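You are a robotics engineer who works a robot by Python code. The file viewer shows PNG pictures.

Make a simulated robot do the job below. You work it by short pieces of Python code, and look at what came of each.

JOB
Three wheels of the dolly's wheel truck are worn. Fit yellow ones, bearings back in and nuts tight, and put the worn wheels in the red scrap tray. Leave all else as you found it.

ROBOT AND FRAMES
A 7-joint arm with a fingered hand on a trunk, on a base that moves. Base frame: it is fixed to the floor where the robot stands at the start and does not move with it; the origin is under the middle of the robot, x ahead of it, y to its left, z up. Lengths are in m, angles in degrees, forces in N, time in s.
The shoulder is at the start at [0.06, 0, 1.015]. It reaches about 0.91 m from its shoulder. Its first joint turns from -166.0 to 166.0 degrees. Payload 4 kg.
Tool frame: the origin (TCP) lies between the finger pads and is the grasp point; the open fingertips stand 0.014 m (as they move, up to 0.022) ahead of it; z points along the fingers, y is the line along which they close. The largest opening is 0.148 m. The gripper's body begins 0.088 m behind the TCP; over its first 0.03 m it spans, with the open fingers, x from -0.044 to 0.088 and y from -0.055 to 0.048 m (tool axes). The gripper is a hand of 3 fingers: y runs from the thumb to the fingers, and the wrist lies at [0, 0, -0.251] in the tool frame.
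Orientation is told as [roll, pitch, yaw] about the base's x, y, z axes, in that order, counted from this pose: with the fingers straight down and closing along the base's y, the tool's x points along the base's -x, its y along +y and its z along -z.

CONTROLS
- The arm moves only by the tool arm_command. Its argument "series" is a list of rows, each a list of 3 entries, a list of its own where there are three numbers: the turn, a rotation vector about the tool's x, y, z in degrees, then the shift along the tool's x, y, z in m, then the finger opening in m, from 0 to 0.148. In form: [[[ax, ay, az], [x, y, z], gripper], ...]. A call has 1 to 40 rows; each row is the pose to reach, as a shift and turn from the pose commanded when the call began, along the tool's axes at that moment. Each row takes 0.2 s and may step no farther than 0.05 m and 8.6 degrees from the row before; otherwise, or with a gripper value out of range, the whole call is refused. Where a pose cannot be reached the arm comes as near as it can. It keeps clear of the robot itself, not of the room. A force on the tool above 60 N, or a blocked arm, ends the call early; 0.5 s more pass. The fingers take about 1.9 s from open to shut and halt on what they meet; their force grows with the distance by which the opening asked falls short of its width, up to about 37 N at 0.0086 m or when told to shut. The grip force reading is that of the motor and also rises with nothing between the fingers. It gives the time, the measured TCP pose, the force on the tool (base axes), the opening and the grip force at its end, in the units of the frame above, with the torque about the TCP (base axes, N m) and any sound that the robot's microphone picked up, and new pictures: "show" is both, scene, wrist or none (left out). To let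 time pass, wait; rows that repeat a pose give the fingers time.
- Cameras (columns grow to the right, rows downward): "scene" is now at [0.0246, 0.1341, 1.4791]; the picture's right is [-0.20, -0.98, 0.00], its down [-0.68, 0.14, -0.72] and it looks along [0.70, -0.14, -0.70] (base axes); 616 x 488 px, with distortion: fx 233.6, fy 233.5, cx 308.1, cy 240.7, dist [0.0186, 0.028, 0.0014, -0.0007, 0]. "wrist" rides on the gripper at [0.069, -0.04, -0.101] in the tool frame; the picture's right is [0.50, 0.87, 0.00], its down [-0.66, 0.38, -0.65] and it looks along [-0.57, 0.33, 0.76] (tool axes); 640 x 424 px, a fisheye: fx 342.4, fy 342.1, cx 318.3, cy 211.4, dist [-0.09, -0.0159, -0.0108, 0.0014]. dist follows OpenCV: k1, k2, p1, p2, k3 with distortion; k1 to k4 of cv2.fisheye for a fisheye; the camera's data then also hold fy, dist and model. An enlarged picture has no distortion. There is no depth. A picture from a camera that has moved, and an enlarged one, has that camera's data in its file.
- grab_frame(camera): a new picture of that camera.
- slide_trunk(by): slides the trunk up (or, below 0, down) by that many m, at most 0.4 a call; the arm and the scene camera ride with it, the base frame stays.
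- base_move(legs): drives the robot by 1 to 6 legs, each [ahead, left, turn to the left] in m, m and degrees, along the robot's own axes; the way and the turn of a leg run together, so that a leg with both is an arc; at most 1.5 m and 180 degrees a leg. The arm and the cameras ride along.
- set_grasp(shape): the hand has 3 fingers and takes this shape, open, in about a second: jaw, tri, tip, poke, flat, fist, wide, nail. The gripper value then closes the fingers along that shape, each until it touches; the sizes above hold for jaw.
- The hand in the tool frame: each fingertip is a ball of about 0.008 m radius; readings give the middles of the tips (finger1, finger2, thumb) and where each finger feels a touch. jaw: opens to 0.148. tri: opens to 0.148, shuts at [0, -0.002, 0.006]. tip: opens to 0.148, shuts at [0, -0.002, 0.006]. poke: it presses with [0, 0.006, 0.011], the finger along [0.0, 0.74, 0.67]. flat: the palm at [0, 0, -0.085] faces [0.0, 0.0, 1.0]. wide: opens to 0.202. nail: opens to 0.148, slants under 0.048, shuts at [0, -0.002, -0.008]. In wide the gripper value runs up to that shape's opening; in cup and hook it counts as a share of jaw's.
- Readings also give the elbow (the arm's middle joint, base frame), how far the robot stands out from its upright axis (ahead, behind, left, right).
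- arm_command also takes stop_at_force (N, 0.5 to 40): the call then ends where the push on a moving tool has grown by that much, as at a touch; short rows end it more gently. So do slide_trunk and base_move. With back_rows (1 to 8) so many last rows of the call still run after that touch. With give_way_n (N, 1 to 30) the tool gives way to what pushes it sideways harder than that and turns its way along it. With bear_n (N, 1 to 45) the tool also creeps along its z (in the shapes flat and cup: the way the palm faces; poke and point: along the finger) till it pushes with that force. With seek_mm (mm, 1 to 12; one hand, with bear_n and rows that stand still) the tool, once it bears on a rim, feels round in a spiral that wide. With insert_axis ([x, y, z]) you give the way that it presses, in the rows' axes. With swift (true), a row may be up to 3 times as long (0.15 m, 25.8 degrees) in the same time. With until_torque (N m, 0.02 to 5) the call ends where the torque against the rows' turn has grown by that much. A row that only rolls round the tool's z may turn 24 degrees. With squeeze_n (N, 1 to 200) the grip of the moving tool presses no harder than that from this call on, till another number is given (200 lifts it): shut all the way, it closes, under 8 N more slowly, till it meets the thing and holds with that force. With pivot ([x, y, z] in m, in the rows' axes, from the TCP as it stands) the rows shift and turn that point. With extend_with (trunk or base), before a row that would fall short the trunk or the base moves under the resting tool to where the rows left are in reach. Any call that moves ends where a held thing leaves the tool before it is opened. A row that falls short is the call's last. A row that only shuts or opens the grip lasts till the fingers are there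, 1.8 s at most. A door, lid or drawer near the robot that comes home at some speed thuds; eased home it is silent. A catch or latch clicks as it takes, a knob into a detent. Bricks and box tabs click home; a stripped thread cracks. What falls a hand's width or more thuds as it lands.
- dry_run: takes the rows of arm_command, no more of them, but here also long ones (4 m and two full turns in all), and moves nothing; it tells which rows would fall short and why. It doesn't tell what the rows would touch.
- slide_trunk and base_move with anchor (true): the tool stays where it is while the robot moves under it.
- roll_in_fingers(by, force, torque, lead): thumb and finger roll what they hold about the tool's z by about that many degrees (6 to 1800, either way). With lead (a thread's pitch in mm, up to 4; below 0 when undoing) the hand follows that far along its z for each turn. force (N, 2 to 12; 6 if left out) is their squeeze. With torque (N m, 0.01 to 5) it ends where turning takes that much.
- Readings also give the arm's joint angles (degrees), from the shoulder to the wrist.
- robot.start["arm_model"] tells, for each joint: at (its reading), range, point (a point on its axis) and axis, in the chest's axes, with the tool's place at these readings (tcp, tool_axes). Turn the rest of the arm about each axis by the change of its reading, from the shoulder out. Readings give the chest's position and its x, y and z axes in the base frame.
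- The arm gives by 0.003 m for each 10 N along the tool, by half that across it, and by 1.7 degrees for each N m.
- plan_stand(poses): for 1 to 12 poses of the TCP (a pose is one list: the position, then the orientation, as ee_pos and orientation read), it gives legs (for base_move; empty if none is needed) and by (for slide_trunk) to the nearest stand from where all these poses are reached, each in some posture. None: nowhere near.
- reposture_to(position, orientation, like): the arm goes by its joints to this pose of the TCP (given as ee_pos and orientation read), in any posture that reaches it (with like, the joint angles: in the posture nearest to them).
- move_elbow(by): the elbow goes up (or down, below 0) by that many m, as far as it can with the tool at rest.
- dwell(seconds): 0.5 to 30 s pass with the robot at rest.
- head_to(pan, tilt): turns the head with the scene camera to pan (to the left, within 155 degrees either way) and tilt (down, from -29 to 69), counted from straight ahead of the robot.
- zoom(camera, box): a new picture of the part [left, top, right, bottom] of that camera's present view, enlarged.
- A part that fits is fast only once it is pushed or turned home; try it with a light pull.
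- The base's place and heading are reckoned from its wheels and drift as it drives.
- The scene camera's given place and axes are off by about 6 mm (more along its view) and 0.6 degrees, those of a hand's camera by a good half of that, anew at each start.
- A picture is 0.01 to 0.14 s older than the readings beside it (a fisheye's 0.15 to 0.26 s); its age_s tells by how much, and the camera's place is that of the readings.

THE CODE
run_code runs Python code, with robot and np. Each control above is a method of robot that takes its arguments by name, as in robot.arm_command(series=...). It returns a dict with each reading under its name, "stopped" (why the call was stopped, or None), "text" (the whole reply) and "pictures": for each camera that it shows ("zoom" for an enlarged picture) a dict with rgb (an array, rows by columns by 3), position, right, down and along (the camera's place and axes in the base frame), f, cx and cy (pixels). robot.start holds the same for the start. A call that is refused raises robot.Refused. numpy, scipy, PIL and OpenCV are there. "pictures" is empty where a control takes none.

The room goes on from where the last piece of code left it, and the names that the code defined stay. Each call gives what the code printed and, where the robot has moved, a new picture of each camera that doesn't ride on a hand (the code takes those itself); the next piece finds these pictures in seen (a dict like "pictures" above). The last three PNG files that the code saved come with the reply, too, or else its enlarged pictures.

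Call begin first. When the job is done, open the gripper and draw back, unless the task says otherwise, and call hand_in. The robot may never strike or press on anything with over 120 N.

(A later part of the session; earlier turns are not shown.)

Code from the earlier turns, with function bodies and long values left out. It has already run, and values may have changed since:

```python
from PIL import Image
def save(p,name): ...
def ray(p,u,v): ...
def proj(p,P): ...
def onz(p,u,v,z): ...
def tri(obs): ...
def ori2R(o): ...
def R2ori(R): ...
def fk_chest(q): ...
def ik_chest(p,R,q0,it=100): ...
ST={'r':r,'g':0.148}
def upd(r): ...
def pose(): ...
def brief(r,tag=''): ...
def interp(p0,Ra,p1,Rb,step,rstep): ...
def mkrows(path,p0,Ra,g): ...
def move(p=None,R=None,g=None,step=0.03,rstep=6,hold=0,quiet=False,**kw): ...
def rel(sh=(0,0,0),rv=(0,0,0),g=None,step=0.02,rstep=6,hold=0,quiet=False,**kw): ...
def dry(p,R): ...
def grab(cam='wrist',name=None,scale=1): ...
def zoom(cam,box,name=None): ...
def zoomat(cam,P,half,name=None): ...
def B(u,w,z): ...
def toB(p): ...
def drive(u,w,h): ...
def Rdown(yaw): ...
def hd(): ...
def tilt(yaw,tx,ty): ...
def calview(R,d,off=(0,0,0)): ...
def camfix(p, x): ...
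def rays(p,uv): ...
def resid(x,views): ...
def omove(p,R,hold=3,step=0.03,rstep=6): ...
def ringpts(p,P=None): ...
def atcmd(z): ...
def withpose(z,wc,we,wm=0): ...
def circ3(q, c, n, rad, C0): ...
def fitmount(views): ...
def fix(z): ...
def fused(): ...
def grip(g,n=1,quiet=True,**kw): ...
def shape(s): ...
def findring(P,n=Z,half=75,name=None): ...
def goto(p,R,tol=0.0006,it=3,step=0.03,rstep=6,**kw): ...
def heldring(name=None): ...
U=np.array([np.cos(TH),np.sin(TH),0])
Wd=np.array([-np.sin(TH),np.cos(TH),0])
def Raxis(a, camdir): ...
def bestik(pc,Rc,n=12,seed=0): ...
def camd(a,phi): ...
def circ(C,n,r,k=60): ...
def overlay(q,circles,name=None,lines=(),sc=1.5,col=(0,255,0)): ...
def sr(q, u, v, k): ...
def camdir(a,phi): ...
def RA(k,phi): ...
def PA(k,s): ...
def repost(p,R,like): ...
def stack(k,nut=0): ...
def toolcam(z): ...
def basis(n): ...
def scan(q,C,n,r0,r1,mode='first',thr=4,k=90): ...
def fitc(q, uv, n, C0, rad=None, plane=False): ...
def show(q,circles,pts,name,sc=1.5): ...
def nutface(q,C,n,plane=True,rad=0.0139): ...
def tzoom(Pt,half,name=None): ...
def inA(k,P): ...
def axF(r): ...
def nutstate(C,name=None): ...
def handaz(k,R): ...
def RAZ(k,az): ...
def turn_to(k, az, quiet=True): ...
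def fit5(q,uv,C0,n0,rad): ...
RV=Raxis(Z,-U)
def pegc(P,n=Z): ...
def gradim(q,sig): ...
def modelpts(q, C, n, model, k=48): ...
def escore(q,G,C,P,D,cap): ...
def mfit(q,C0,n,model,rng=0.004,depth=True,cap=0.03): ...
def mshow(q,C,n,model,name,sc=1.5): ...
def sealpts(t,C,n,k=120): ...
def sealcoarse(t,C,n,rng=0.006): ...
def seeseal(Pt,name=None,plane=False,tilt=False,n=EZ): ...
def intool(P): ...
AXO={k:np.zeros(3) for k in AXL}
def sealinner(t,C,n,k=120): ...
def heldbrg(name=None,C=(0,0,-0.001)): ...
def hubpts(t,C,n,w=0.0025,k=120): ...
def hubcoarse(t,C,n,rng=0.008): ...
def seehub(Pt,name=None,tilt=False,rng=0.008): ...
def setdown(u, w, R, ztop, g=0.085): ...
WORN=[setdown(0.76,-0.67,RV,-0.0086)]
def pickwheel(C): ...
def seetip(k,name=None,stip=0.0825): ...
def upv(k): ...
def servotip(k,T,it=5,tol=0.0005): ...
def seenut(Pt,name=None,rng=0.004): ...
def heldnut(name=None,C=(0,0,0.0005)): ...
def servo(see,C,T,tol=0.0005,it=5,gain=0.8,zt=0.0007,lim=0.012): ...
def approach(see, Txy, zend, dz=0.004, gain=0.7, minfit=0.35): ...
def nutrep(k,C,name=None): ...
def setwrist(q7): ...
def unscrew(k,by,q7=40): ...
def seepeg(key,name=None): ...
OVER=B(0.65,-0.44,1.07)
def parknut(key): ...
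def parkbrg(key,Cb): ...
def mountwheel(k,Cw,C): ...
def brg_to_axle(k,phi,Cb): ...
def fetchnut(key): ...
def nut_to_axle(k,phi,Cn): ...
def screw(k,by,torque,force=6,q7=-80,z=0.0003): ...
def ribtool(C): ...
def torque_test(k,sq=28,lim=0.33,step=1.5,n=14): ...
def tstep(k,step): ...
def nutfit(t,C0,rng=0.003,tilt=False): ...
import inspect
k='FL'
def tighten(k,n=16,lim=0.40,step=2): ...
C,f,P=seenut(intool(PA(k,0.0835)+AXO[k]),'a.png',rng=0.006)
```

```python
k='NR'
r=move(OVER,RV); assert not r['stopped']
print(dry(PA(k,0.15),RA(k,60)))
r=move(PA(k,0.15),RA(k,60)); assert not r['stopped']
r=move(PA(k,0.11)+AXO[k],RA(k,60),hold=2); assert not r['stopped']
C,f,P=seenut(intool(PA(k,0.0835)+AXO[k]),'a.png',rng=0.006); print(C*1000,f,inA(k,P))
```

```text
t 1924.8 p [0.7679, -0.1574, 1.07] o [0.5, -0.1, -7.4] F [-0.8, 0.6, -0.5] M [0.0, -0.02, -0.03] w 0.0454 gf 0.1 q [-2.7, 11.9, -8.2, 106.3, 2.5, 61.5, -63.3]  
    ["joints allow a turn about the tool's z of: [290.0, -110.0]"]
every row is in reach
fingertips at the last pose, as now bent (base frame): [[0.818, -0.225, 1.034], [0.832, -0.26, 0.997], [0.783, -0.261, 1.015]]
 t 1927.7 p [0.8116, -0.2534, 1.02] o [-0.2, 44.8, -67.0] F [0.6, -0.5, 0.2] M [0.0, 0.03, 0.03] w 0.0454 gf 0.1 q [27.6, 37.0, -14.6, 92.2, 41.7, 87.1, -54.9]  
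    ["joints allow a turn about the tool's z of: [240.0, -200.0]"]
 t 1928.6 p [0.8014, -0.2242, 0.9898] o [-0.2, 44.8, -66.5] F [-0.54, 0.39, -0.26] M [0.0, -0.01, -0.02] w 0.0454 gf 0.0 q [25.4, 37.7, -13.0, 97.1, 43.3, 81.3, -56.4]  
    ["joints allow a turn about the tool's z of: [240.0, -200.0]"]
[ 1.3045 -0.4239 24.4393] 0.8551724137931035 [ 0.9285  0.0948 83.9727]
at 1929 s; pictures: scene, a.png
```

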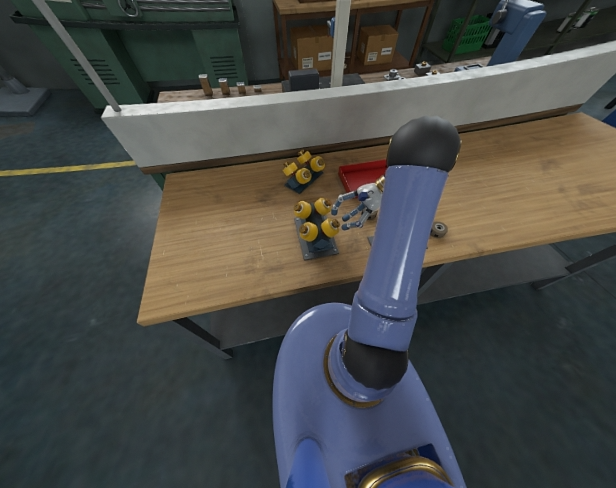

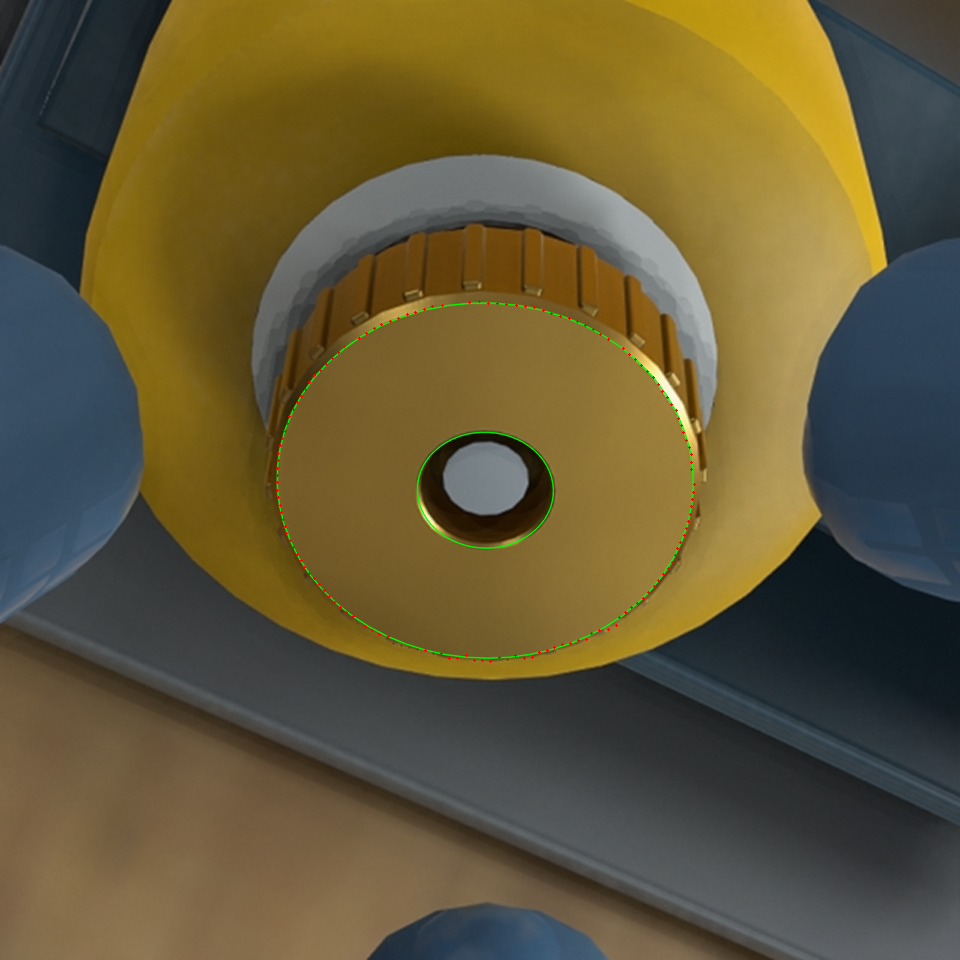

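```python
C,P=servo(seenut,C,(-0.0003,0.0018,0.010),it=2,zt=0.002)
C,P=servo(seenut,C,(-0.0003,0.0018,0.002),it=4,zt=0.001,tol=0.0004)
nutrep(k,C)
r=grip(0.036,5,quiet=False)
r=rel((0,0,0.006),step=0.0006,stop_at_force=3); print(r['fingertips'])
C,f,P=seenut(np.array([0,0.0018,-0.001]),'a.png'); print(C*1000,f)
```

```text
see [ 1.2556 -0.4319 24.5231] 0.79
   see [ 0.1726  1.137  11.1963] 0.88
   see [-0.8486  1.564  10.0188] 0.95
   see [-0.8071  1.5615  9.9357] 0.95
   see [-0.313   1.9657  0.6469] 0.95
   see [-0.0749  1.12    2.6834] 0.95
   see [-0.1674  1.282   2.8053] 0.94
   see [-0.175   2.2921  2.4169] 0.95
nut tool [-0.1418  2.2791  2.3753] 0.95 axle [ 1.4453 -0.262  84.1389] hand az -90.1 rib 12.3 tip depth 1.6 1.0
 t 1934.9 p [0.7921, -0.2099, 0.9749] o [-0.2, 44.8, -66.5] F [0.51, 0.21, 0.09] M [0.03, -0.03, 0.02] w 0.0354 gf 0.1 q [23.4, 37.9, -13.5, 100.2, 45.0, 78.5, -57.8]  
    ["joints allow a turn about the tool's z of: [250.0, -200.0]"]
   tips [[0.0229, 0.0128, 0.0062], [-0.0222, 0.0134, 0.006], [0.0002, -0.0275, 0.0063]]
 t 1936.8 p [0.7909, -0.2075, 0.974] o [-0.2, 44.8, -66.5] F [1.2, -1.2, 1.7] M [-0.02, 0.0, 0.02] w 0.0352 gf 0.0 q [23.3, 37.9, -13.3, 100.5, 45.1, 78.1, -57.9] STOP stopped in row 7: the force on the tool changed by as much as was asked; the commanded pose now lies on the row's line, as far along as the tool got
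    ['touch: [[0.0213, 0.0124, 0.0151], [-0.0206, 0.0128, 0.0164], -]', "joints allow a turn about the tool's z of: [240.0, -200.0]", "stopped in row 7: the force on the tool changed by as much as was asked; the commanded pose now lies on the row's line, as far along as the tool got"]
[[0.0229, 0.0128, 0.0062], [-0.0222, 0.0134, 0.006], [0.0002, -0.0275, 0.0063]]
[-0.5017  2.337  -0.0511] 0.9594594594594594
at 1937 s; pictures: scene, a.png
```

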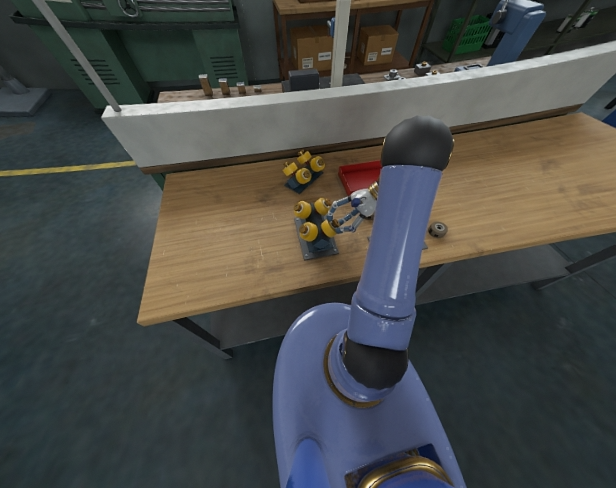

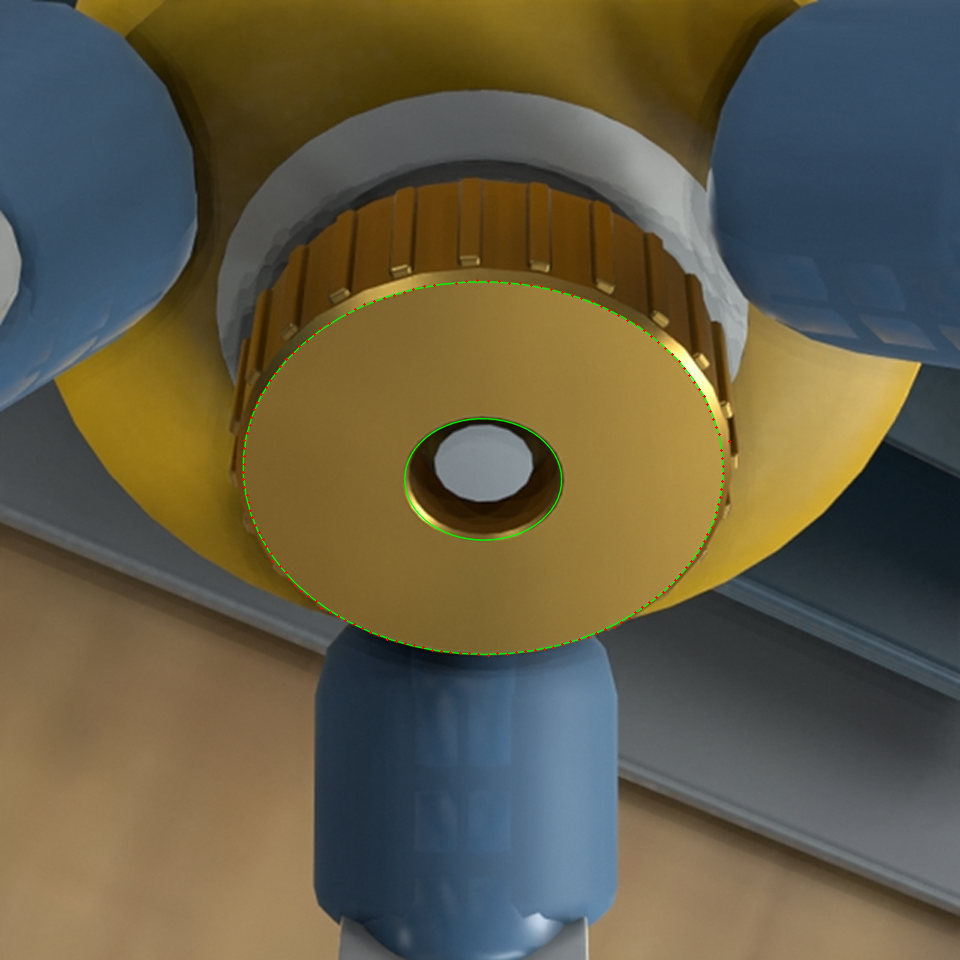

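```python
grip(0.0,8,squeeze_n=25); r=grip(0.0,6,quiet=False)
r=rel((0,0,0.0015),hold=2,quiet=True); print(axF(r),r['fingertips'])
Ms=tighten(k,12,lim=0.36,step=2.5)
print(ST['r']['fingertips'])
```

```text
t 1941.3 p [0.7912, -0.2081, 0.9721] o [0.0, 44.7, -66.4] F [-0.54, -0.75, -0.08] M [0.01, -0.13, 0.07] w 0.024 gf 25.3 q [23.2, 37.8, -13.3, 100.7, 45.1, 77.9, -58.0]  
    ['touch: [[0.0132, 0.0085, 0.0056], [-0.0131, 0.0073, 0.0055], [0.0014, -0.0115, 0.0051]]', "joints allow a turn about the tool's z of: [240.0, -200.0]"]
   tips [[0.0174, 0.0096, 0.0045], [-0.017, 0.0102, 0.0062], [0.0009, -0.0173, 0.0049]]
(array([-1.6094, -0.0448, -2.1275]), array([-0.102 , -0.0231, -0.1152])) [[0.0174, 0.0096, 0.0045], [-0.017, 0.0102, 0.0062], [0.0009, -0.0173, 0.0049]]
Mz -0.16 F [-2.2 -2.  -1.7] nut [-0.5  2.5 -0.7] hand -87.7 rib 14.3 w 0.024 tipz [0.0045, 0.0067, 0.0049] []
Mz -0.17 F [-2.2 -2.2 -2. ] nut [-0.6  2.4 -0.6] hand -85.3 rib 0.1 w 0.024 tipz [0.0045, 0.0067, 0.0049] []
Mz -0.131 F [-1.8 -1.2 -1.3] nut [-0.7  2.1 -0.6] hand -82.8 rib 14.7 w 0.0241 tipz [0.0048, 0.0067, 0.0049] []
Mz -0.174 F [-0.7  1.4 -0.5] nut [-0.6  2.1 -0.8] hand -80.5 rib 14.6 w 0.0241 tipz [0.0048, 0.0059, 0.0049] []
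Mz -0.188 F [-0.1  0.1 -0. ] nut [-0.8  1.7 -0.7] hand -78.0 rib 1.3 w 0.0241 tipz [0.0046, 0.0059, 0.0049] []
Mz -0.23 F [ 0.8  2.2 -0.7] nut [-0.7  1.8 -0.7] hand -75.4 rib 3.4 w 0.0241 tipz [0.0046, 0.0058, 0.0049] []
Mz -0.26 F [-0.3  2.6 -2. ] nut [-0.6  1.8 -0.9] hand -73.1 rib 5.6 w 0.0241 tipz [0.0046, 0.0058, 0.0049] []
Mz -0.274 F [-1.3  2.9 -2. ] nut [-0.7  1.8 -0.8] hand -70.8 rib 7.9 w 0.0241 tipz [0.0046, 0.0058, 0.0049] []
Mz 0.032 F [ 9.6 -6.9 -2.3] nut [-4.2 -0.1  3.7] hand -67.6 rib 3.4 w 0.0199 tipz [0.0045, -0.0042, 0.003] []
 t 1961.4 p [0.7825, -0.2042, 0.9811] o [-21.9, 41.2, -97.2] F [-1.32, -1.19, 1.08] M [0.01, -0.04, 0.0] w 0.0468 gf 0.1 q [20.5, 37.0, -16.5, 101.8, 46.6, 80.0, -36.2]  
    ['touch: [-, [-0.0211, 0.014, 0.0071], -]', "joints allow a turn about the tool's z of: [220.0, -230.0]"]
   tips [[0.027, 0.0167, 0.0066], [-0.0279, 0.0161, 0.0064], [-0.0001, -0.0311, 0.0054]]
[[0.027, 0.0167, 0.0066], [-0.0279, 0.0161, 0.0064], [-0.0001, -0.0311, 0.0054]]
at 1961 s; pictures: scene, 2411_zoom.png, 2416_zoom.png, 2421_zoom.png
```

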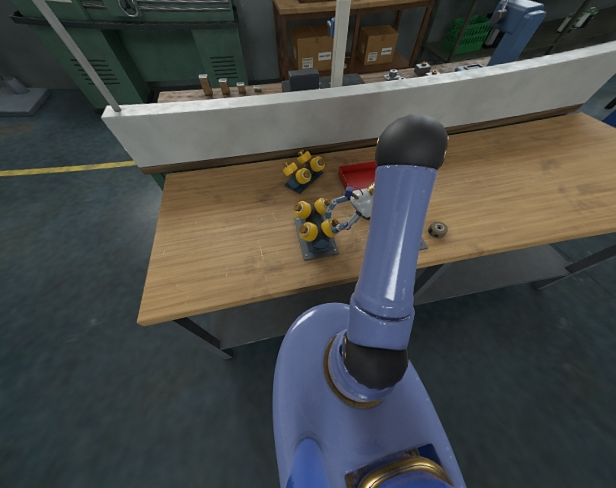

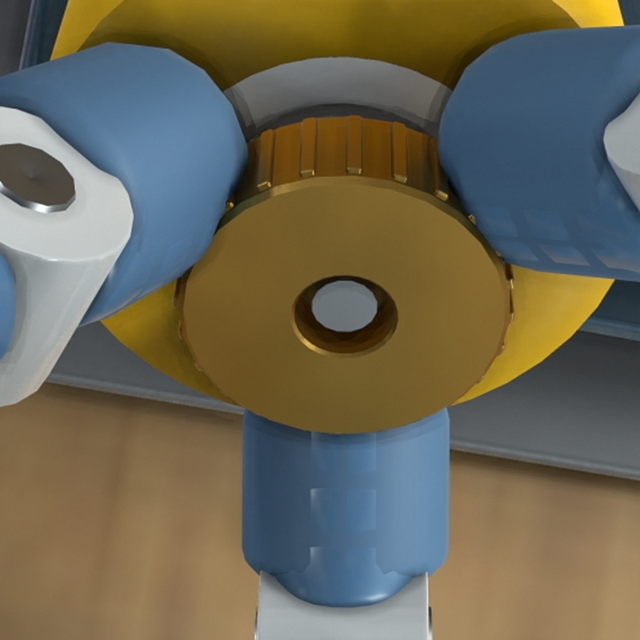

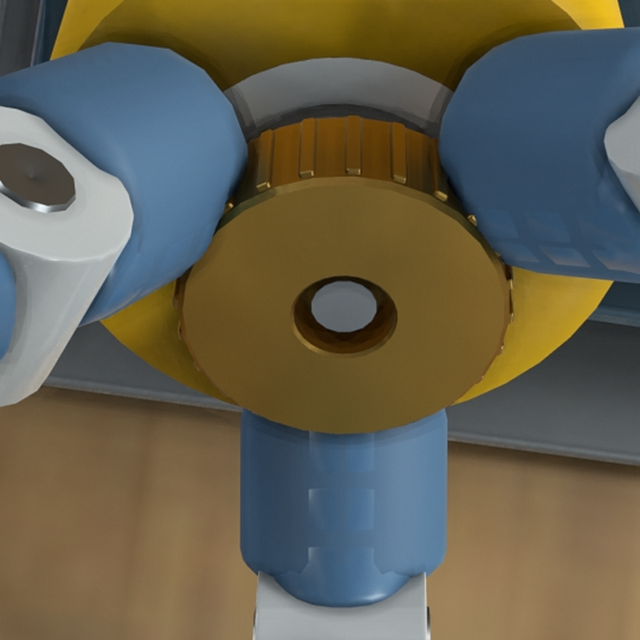

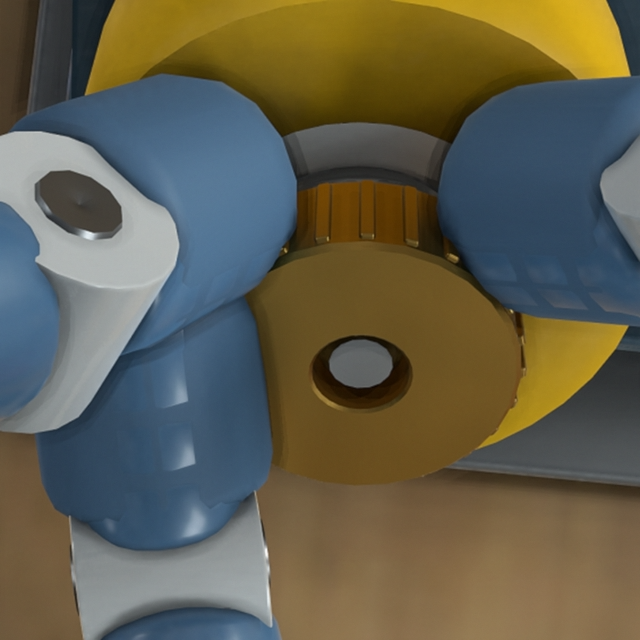

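```python
def recentre(k,back=0,T=(-0.0002,0.0016,-0.0004)):
    rel((0,0,-0.004),hold=1,quiet=True)
    if back: rel((0,0,0),(0,0,-back),hold=2,quiet=True)
    else: rel((0,0,0),hold=2,quiet=True)
    C,f,P=seenut(intool(PA(k,0.0835)+AXO[k]),rng=0.006)
    C,P=servo(seenut,C,(T[0],T[1],0.003),it=1,zt=0.001,lim=0.016)
    nutrep(k,C)
    C,P=servo(seenut,C,T,it=4,zt=0.0005)
    return C
def stroke(k,ang=16,sq=26,lim=0.40,per=4):
    grip(0.0,8,squeeze_n=sq); r=grip(0.0,4)
    r=rel((0,0,0.001),hold=1,quiet=True); print('grip',r['width'],r['grasp_force'],r['fingertips'],axF(r))
    r=rel((0,0,0),(0,0,ang),rstep=per,quiet=True,until_torque=lim); print('end',axF(r),r['width'],r['fingertips'],[l for l in r['text'].split('\n') if 'sound' in l or 'hear' in l])
    grip(0.046,4)
C=recentre(k,20)
stroke(k,15)
C=recentre(k,15)
```

```text
see [-1.9806  2.5259  3.0075] 0.88
   see [-0.042   1.1946  2.7039] 0.89
nut tool [-0.0326  1.1917  2.7054] 0.89 axle [ 1.0228 -0.9191 83.2584] hand az -87.4 rib 9.8 tip depth 1.52 1.0
   see [-0.0267  1.1875  2.6964] 0.9
   see [ 0.0788  2.672  -0.6645] 0.9
   see [ 0.7155  1.5557 -0.8645] 0.93
   see [-0.4692  1.6136  0.3559] 0.9
   see [-0.4879  1.5458  0.4215] 0.89
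grip 0.0238 26.3 [[0.0164, 0.0104, 0.0049], [-0.0181, 0.01, 0.0051], [-0.0002, -0.0175, 0.0042]] (array([-0.3852, -3.6653, -0.7728]), array([ 0.0271, -0.0169,  0.0279]))
end (array([-2.778 , -3.1497, -1.4567]), array([ 0.0694, -0.0017, -0.2165])) 0.0238 [[0.0187, 0.0063, 0.005], [-0.0156, 0.0127, 0.0033], [-0.0002, -0.0175, 0.0042]] []
   see [0.4918 2.283  2.661 ] 0.91
   see [-1.481   1.822   2.9758] 0.92
nut tool [-1.4557  1.8044  2.9402] 0.87 axle [ 1.7065  0.1969 84.5011] hand az -87.6 rib 9.8 tip depth 1.56 1.0
   see [-1.445   1.7991  2.9285] 0.88
   see [0.2961 0.2639 0.1239] 0.92
   see [-0.1194  1.5495 -0.9296] 0.93
   see [ 0.1289  1.7488 -0.7757] 0.94
at 1980 s; pictures: scene, 2471_zoom.png, 2474_zoom.png, 2477_zoom.png
```

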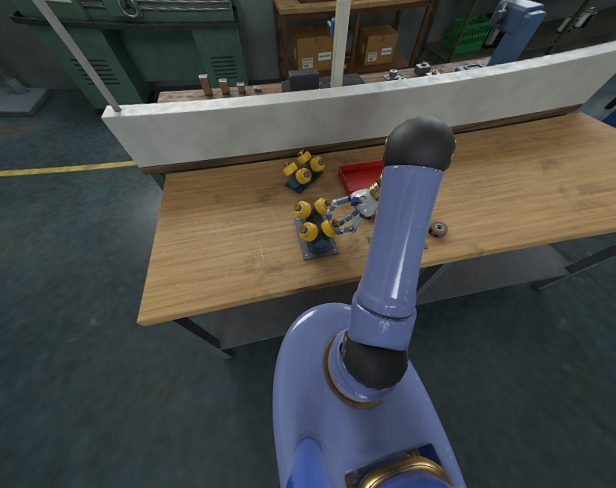

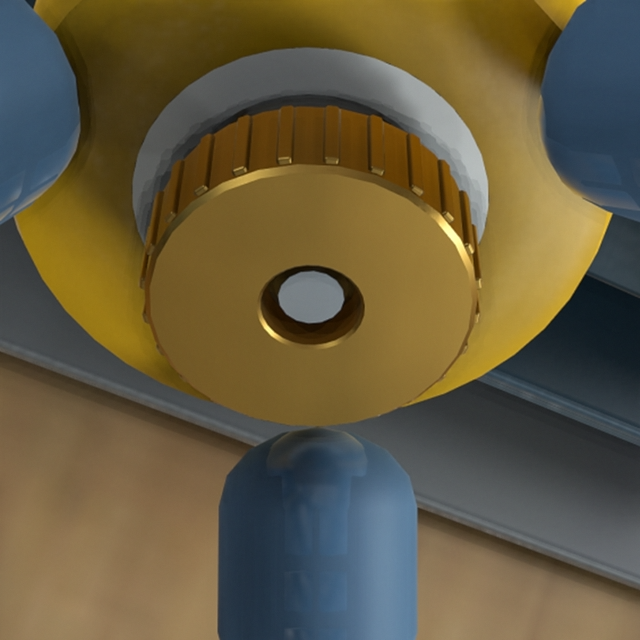

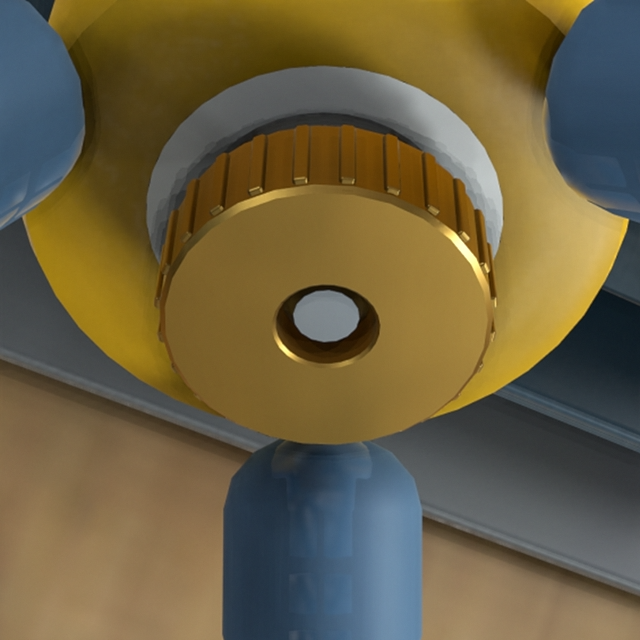

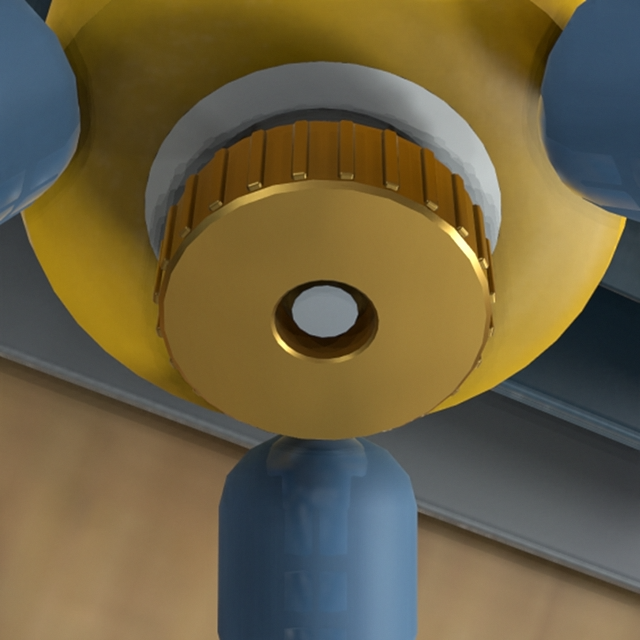

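```python
r=rel((0,0,0.001),hold=2,quiet=True); print(axF(r),r['fingertips'],r['text'].split('touch')[-1][:90])
grip(0.0,8,squeeze_n=27); r=grip(0.0,6,quiet=False); print(axF(r))
C,ph,R=ribtool(np.array([-0.001,0.002,-0.002])); print(C*1000)
```

```text
(array([0.3394, 0.4332, 0.0362]), array([-0.0048,  0.0186, -0.0057])) [[0.0277, 0.0158, 0.0053], [-0.0263, 0.0161, 0.0046], [-0.0001, -0.0309, 0.0063]] time_s: 1981.1
ee_pos: [0.7917, -0.2083, 0.9724]
orientation: [-2.7, 45.0, -70.1]
contact_
 t 1985.9 p [0.7913, -0.2063, 0.9731] o [-2.6, 44.9, -70.2] F [-0.78, -1.4, -0.55] M [-0.08, 0.04, -0.05] w 0.0271 gf 27.3 q [24.0, 37.9, -12.2, 100.6, 44.8, 77.6, -55.0]  
    ['touch: [[0.0129, 0.0081, 0.0043], [-0.0131, 0.0085, 0.0043], [0.0001, -0.0123, 0.0041]]', "joints allow a turn about the tool's z of: [240.0, -200.0]"]
   tips [[0.0168, 0.0099, 0.0041], [-0.0184, 0.0104, 0.0053], [0.0, -0.0171, 0.0041]]
(array([-1.1341, -1.2229, -0.2985]), array([ 0.0106, -0.058 ,  0.0838]))
[-0.4424  1.9581 -1.5596]
at 1986 s; pictures: scene, 2483_zoom.png
```

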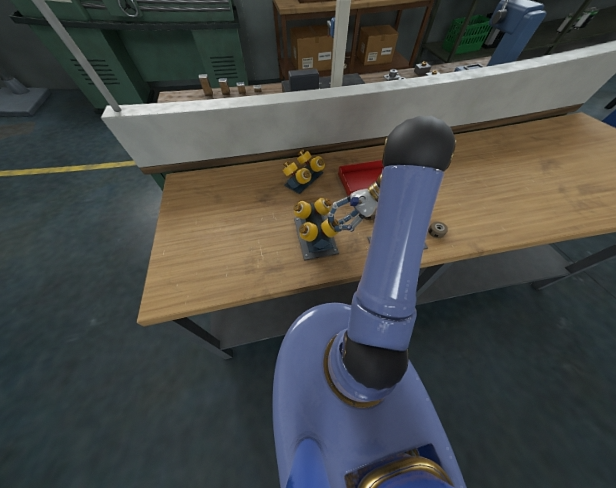

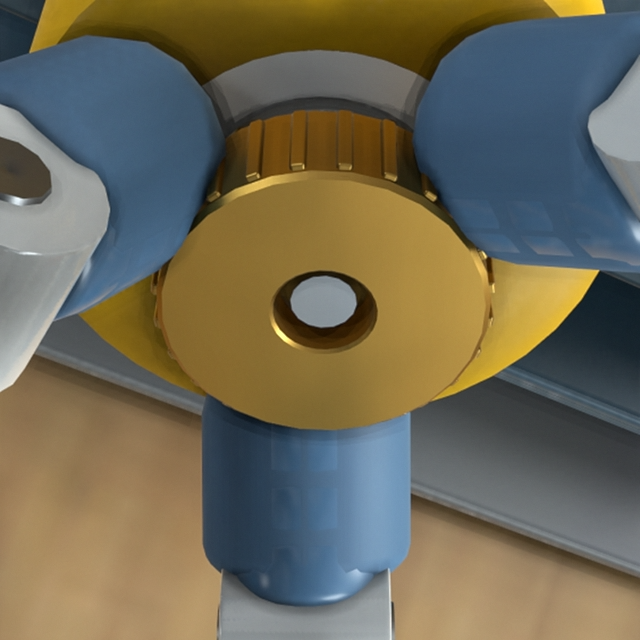

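```python
r=rel((0,0,0.001),hold=2,quiet=True); print(axF(r),r['fingertips'])
Ms=tighten(k,10,lim=0.38,step=2.5)
print(ST['r']['fingertips'])
```

```text
(array([-1.4836, -1.4448, -0.1965]), array([ 0.0259, -0.0706,  0.0291])) [[0.0168, 0.0099, 0.0041], [-0.0178, 0.0094, 0.0044], [0.0, -0.0171, 0.0041]]
Mz -0.015 F [-1.1 -2.9 -1.3] nut [ 0.1  2.  -1.8] hand -85.0 rib 10.0 w 0.0268 tipz [0.0042, 0.0044, 0.0041] []
Mz -0.093 F [-2.1 -2.7 -1.7] nut [ 0.1  2.1 -1.8] hand -82.8 rib 10.4 w 0.0269 tipz [0.0044, 0.0053, 0.0041] []
Mz -0.204 F [-2.7 -3.9 -2.1] nut [ 0.2  1.9 -2.1] hand -80.2 rib 10.6 w 0.0266 tipz [0.0039, 0.0041, 0.0041] []
Mz -0.297 F [-2.1 -4.6 -1. ] nut [-0.   1.9 -1.8] hand -78.2 rib 11.5 w 0.0266 tipz [0.0039, 0.0041, 0.0041] []
Mz -0.324 F [-2.8 -4.2 -1.6] nut [-0.4  1.9 -1.9] hand -75.6 rib 0.8 w 0.0266 tipz [0.0038, 0.0049, 0.0041] []
Mz -0.394 F [-2.5 -4.4 -0.9] nut [-0.3  1.8 -1.9] hand -73.4 rib 0.9 w 0.0274 tipz [0.0038, 0.0049, 0.0041] []
[[0.0165, 0.0093, 0.0038], [-0.0169, 0.0102, 0.0049], [0.0, -0.0171, 0.0041]]
at 1997 s; pictures: scene, 2505_zoom.png, 2510_zoom.png, 2515_zoom.png
```

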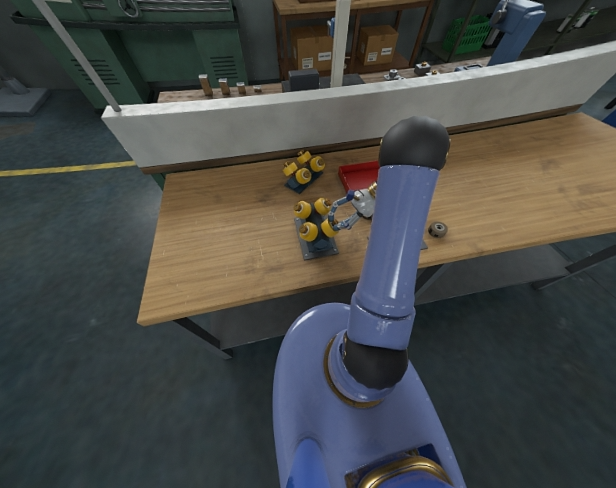

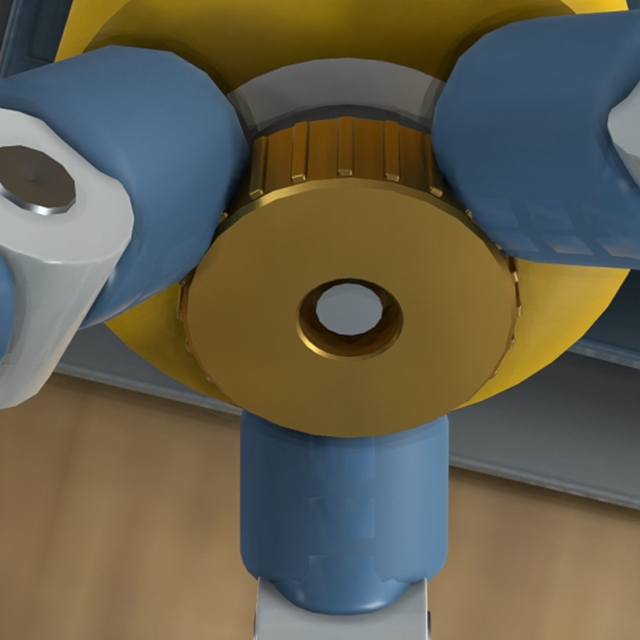

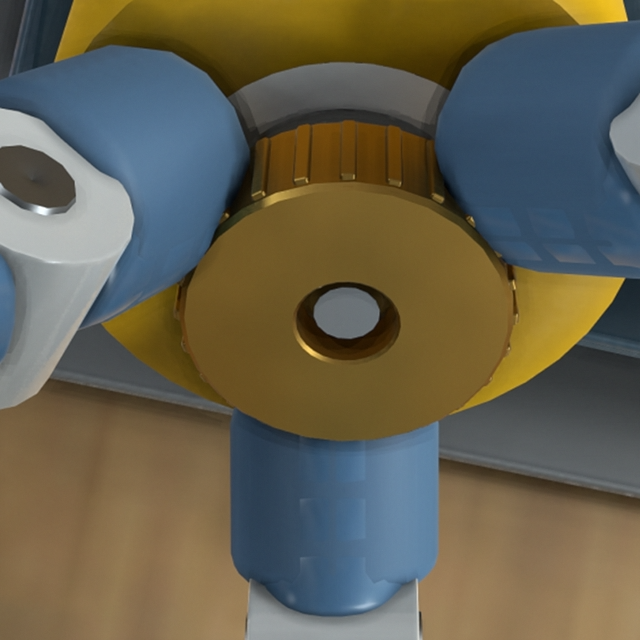

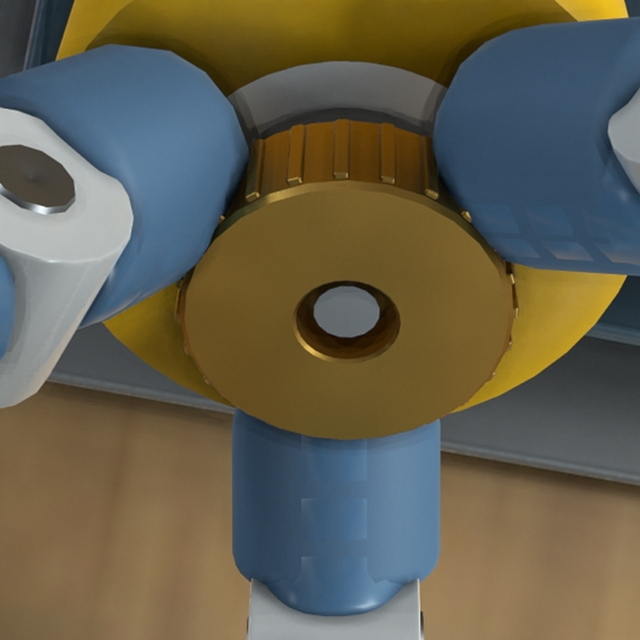

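```python
rel((0,0,0),(0,0,-5),quiet=True); grip(0.046,5); rel((0,0,-0.005),hold=2,quiet=True)
C,f,P=seenut(intool(PA(k,0.0835)+AXO[k])); nutrep(k,C,'a.png')
rel((0,0,-0.06),quiet=True)
r=move(B(0.62,-0.58,1.08),RV,hold=2)
print(WORN, [toB(p) for p in WORN] if len(np.array(WORN[0]))==3 else '')
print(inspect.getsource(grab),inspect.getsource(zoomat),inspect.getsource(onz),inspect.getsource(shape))
```

```text
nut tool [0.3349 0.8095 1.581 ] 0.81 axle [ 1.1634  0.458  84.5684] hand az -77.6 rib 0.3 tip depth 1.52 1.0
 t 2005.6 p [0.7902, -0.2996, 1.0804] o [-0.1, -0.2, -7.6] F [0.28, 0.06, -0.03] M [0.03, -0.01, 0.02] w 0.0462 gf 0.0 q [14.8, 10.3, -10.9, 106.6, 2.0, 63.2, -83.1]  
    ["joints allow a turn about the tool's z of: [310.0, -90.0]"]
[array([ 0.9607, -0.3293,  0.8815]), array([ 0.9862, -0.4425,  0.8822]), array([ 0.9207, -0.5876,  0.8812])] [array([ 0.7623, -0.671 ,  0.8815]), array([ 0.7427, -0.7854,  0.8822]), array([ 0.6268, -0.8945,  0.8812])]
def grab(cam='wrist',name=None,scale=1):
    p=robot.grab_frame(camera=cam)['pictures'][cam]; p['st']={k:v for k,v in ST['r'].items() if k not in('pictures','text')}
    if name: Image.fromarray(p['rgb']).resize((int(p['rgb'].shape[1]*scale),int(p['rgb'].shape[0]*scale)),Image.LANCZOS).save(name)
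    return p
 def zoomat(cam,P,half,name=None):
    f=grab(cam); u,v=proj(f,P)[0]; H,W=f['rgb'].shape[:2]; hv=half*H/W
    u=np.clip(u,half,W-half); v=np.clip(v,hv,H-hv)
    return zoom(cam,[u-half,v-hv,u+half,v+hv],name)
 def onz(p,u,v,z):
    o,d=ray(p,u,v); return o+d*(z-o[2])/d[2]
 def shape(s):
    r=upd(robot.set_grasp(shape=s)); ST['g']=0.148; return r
at 2006 s; pictures: scene, a.png
```

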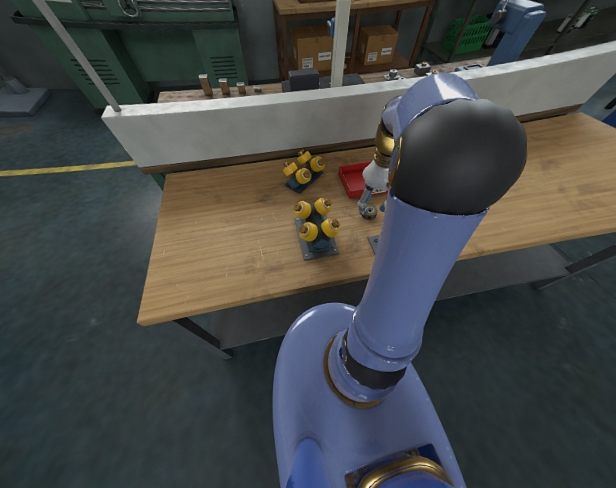

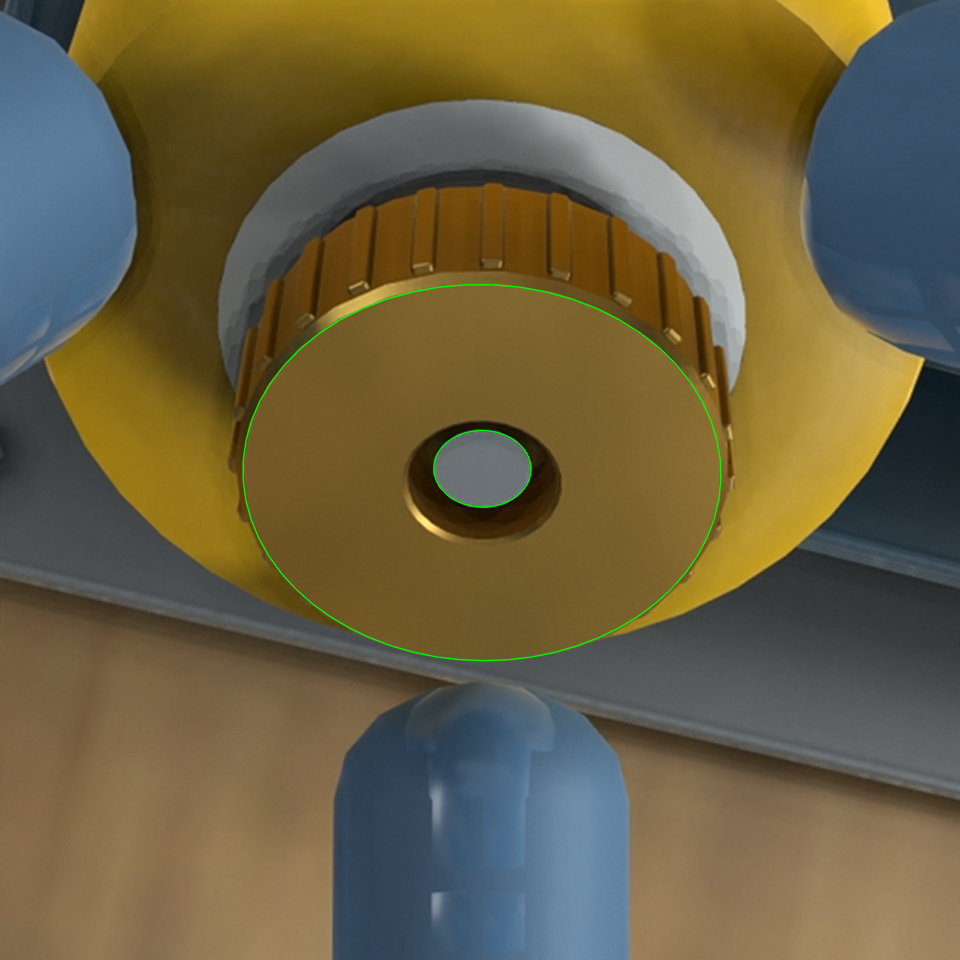

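```python
r=upd(robot.head_to(pan=-80,tilt=65)); Image.fromarray(r['pictures']['scene']['rgb']).resize((1232,976),Image.LANCZOS).save('a.png')
r=upd(robot.head_to(pan=0,tilt=55))
w=grab('wrist','b.png',1.8)
print(ST['r']['stands out'],hd())
```

```text
[0.494, 0.306, 0.329, 0.328] 26.1
at 2009 s; pictures: scene, a.png, b.png
```

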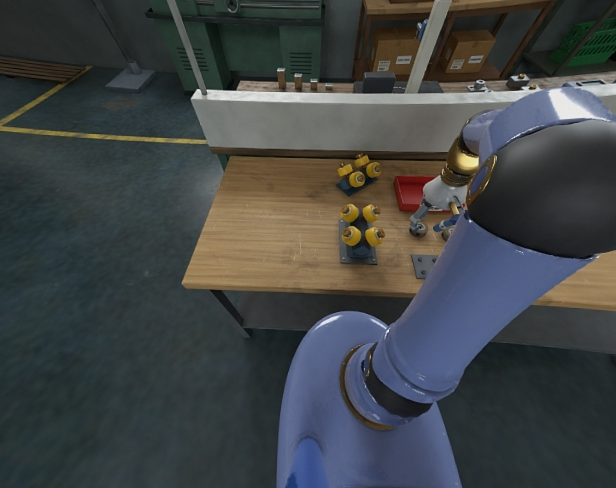

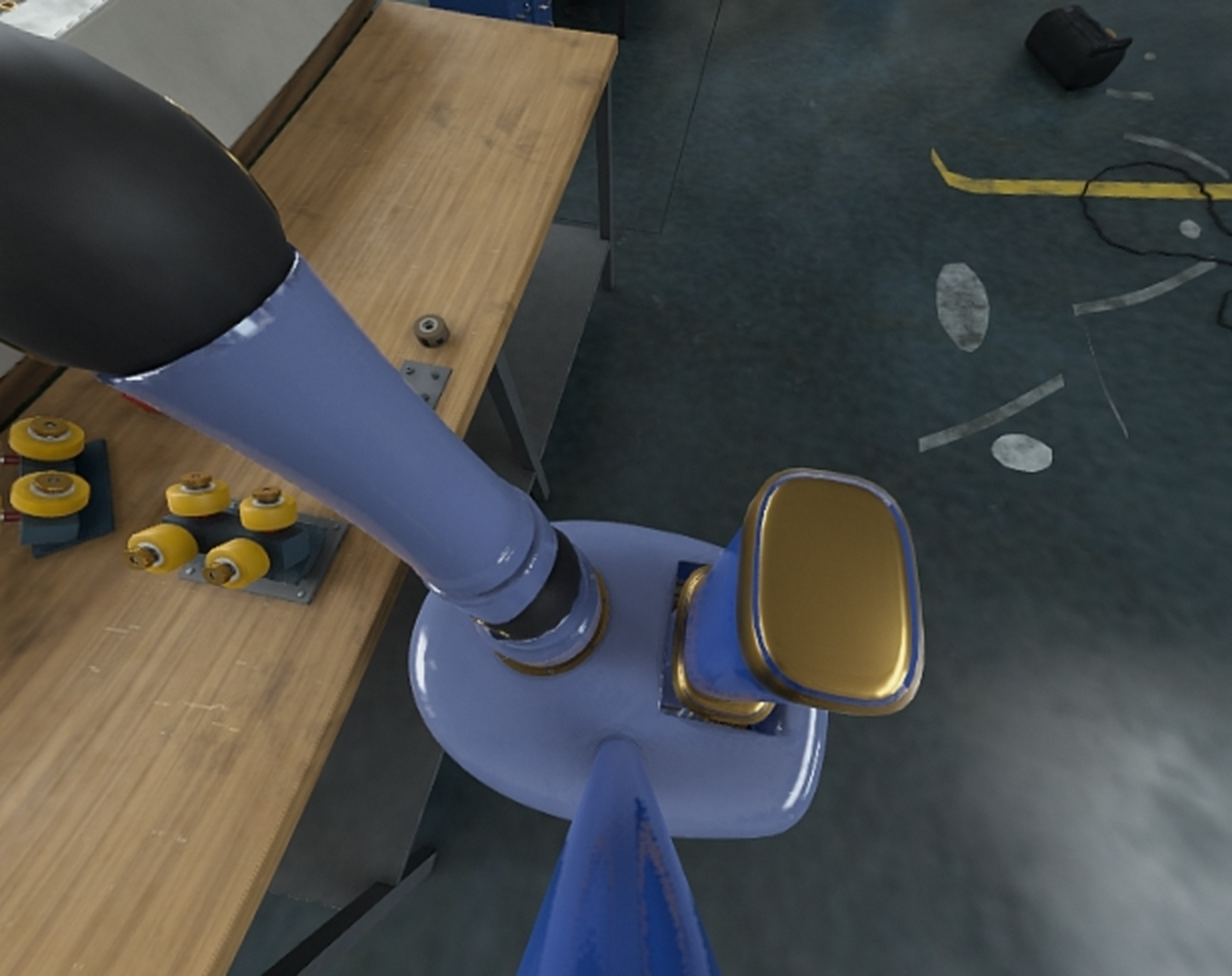

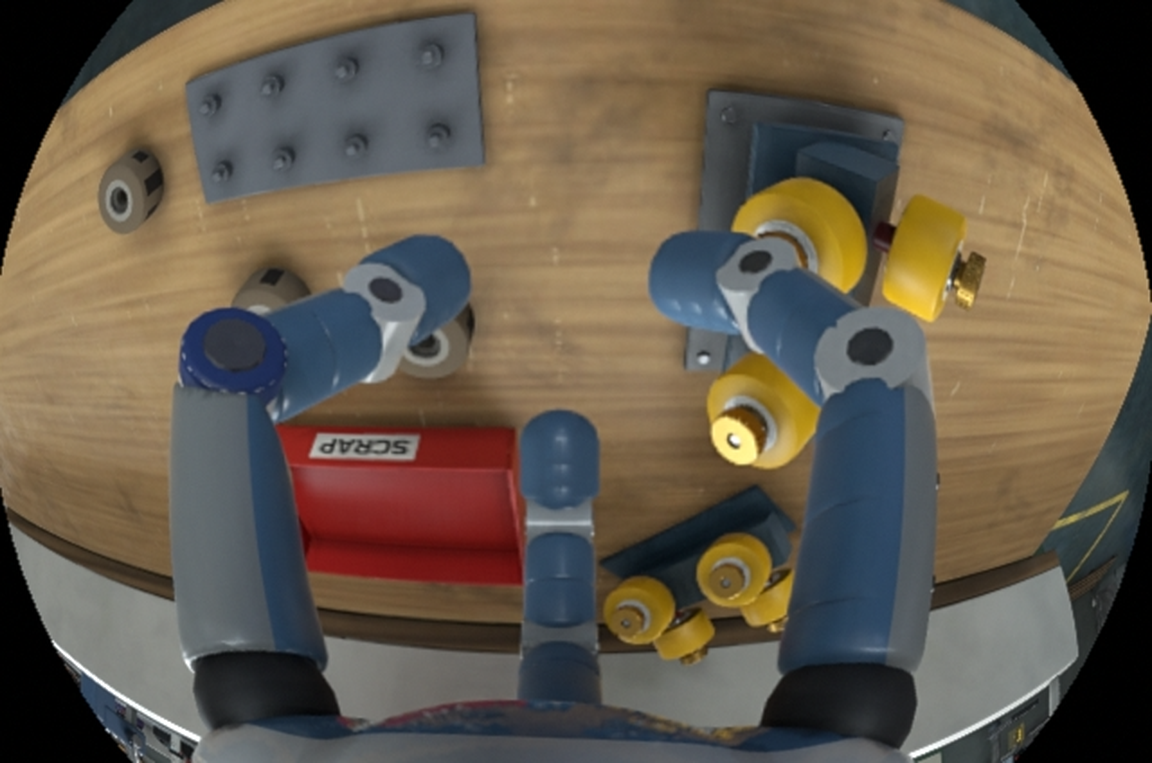

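```python
r=drive(0.188,-0.74,hd())
print(r['stands out'],toB(r['ee_pos']))
r=move(B(0.58,-0.92,1.08),RV,hold=2)
r=upd(robot.head_to(pan=-10,tilt=50))
z=zoomat('scene',B(0.82,-0.75,0.87),95,'a.png')
SZ=z
```

```text
[0.456, -0.6117, 25.8] [ 0.1881 -0.7394  0.    ] None
[0.495, 0.306, 0.329, 0.328] [ 0.6222 -0.8792  1.0802]
 t 2013.0 p [0.8861, -0.6308, 1.0815] o [-0.2, 0.0, -7.6] F [-0.17, -0.79, -0.04] M [0.0, -0.01, 0.0] w 0.0462 gf 0.0 q [19.7, 7.0, -14.1, 110.8, 1.8, 62.3, -91.1]  
    ["joints allow a turn about the tool's z of: [270.0, -80.0]"]
at 2014 s; pictures: scene, a.png
```

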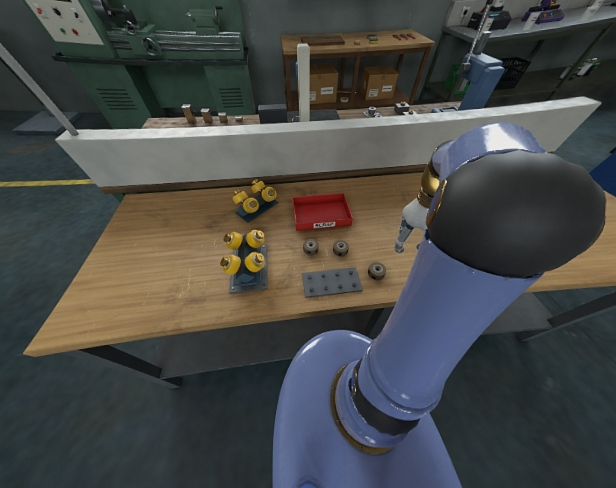

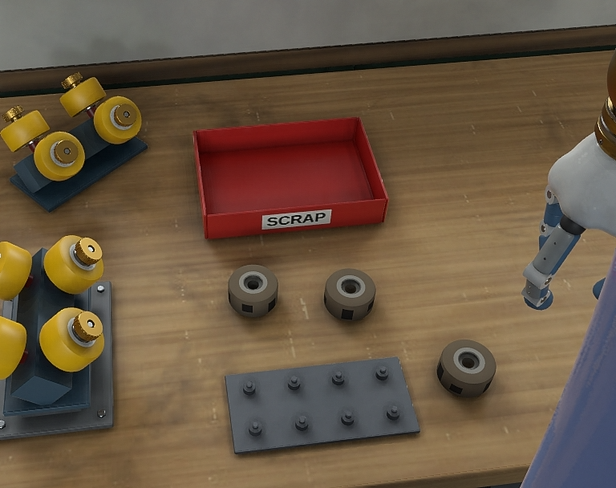

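```python
z=SZ; print(z['rgb'].shape)
for nm,(u,v),h in [('front-left bottom',(206,238),0.85),('front-right bottom',(384,222),0.85),('fl top',(204,215),0.89),('fr top',(388,199),0.89),('bl top',(193,132),0.89),('br top',(359,118),0.89),('w0',(253,281),0.882),('w1',(350,285),0.882),('w2',(467,357),0.882)]:
    print(nm,toB(onz(z,u,v,h)))
r=move(B(0.80,-0.74,1.05),RV,hold=2)
w=grab('wrist','a.png',2); W1=w
def Rtilt(t):  # tool z leaning forward (away from robot) by t degrees
    from scipy.spatial.transform import Rotation as Ro
    return Ro.from_rotvec(-np.radians(t)*Wd).as_matrix()@RV
print(Rtilt(15)[:,2]@U)
for t in (0,8,15):
    for u in (0.92,0.95):
        print(t,u,dry(B(u,-0.67,0.885),Rtilt(t))[:230].replace('\n',' | '))
```

```text
(488, 616, 3)
front-left bottom [ 0.8621 -0.6252  0.85  ]
front-right bottom [ 0.8638 -0.8613  0.85  ]
fl top [ 0.8649 -0.6244  0.89  ]
fr top [ 0.8665 -0.8614  0.89  ]
bl top [ 1.0273 -0.6221  0.89  ]
br top [ 1.031  -0.8588  0.89  ]
w0 [ 0.758  -0.6736  0.882 ]
w1 [ 0.7389 -0.7863  0.882 ]
w2 [ 0.6252 -0.8927  0.882 ]
 t 2017.4 p [1.0214, -0.376, 1.0513] o [0.3, 0.0, -7.5] F [0.14, 0.29, 0.2] M [-0.04, -0.01, -0.03] w 0.0462 gf 0.0 q [1.4, 37.2, -4.2, 70.4, 2.9, 72.2, -62.3]  
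    ["joints allow a turn about the tool's z of: [260.0, -120.0]"]
0.25881904510252074
0 0.92 would fall short: row 1 (row 1: the arm is stretched; short by 0.015 m and 0.0 degrees; no clear posture reaches the last pose from here; it does with the base 0.1 m ahead and 0.0 to the left; it does with the tool turned by [9.0,
0 0.95 would fall short: row 1 (row 1: the arm is stretched; short by 0.067 m and 0.0 degrees; no clear posture reaches the last pose from here; it does with the base 0.1 m ahead and 0.0 to the left; it does with the tool turned by [18.0
8 0.92 every row is in reach | fingertips at the last pose, as now bent (base frame): [[1.084, -0.251, 0.877], [1.137, -0.259, 0.883], [1.104, -0.3, 0.877]]
8 0.95 would fall short: row 1 (row 1: the arm is stretched; short by 0.005 m and 0.0 degrees; no clear posture reaches the last pose from here; it does with the base 0.1 m ahead and 0.0 to the left; it does with the tool turned by [9.0,
15 0.92 every row is in reach | fingertips at the last pose, as now bent (base frame): [[1.085, -0.251, 0.875], [1.137, -0.259, 0.887], [1.105, -0.3, 0.875]]
15 0.95 every row is in reach | fingertips at the last pose, as now bent (base frame): [[1.112, -0.239, 0.875], [1.164, -0.247, 0.887], [1.133, -0.289, 0.875]]
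at 2017 s; pictures: scene, a.png
```

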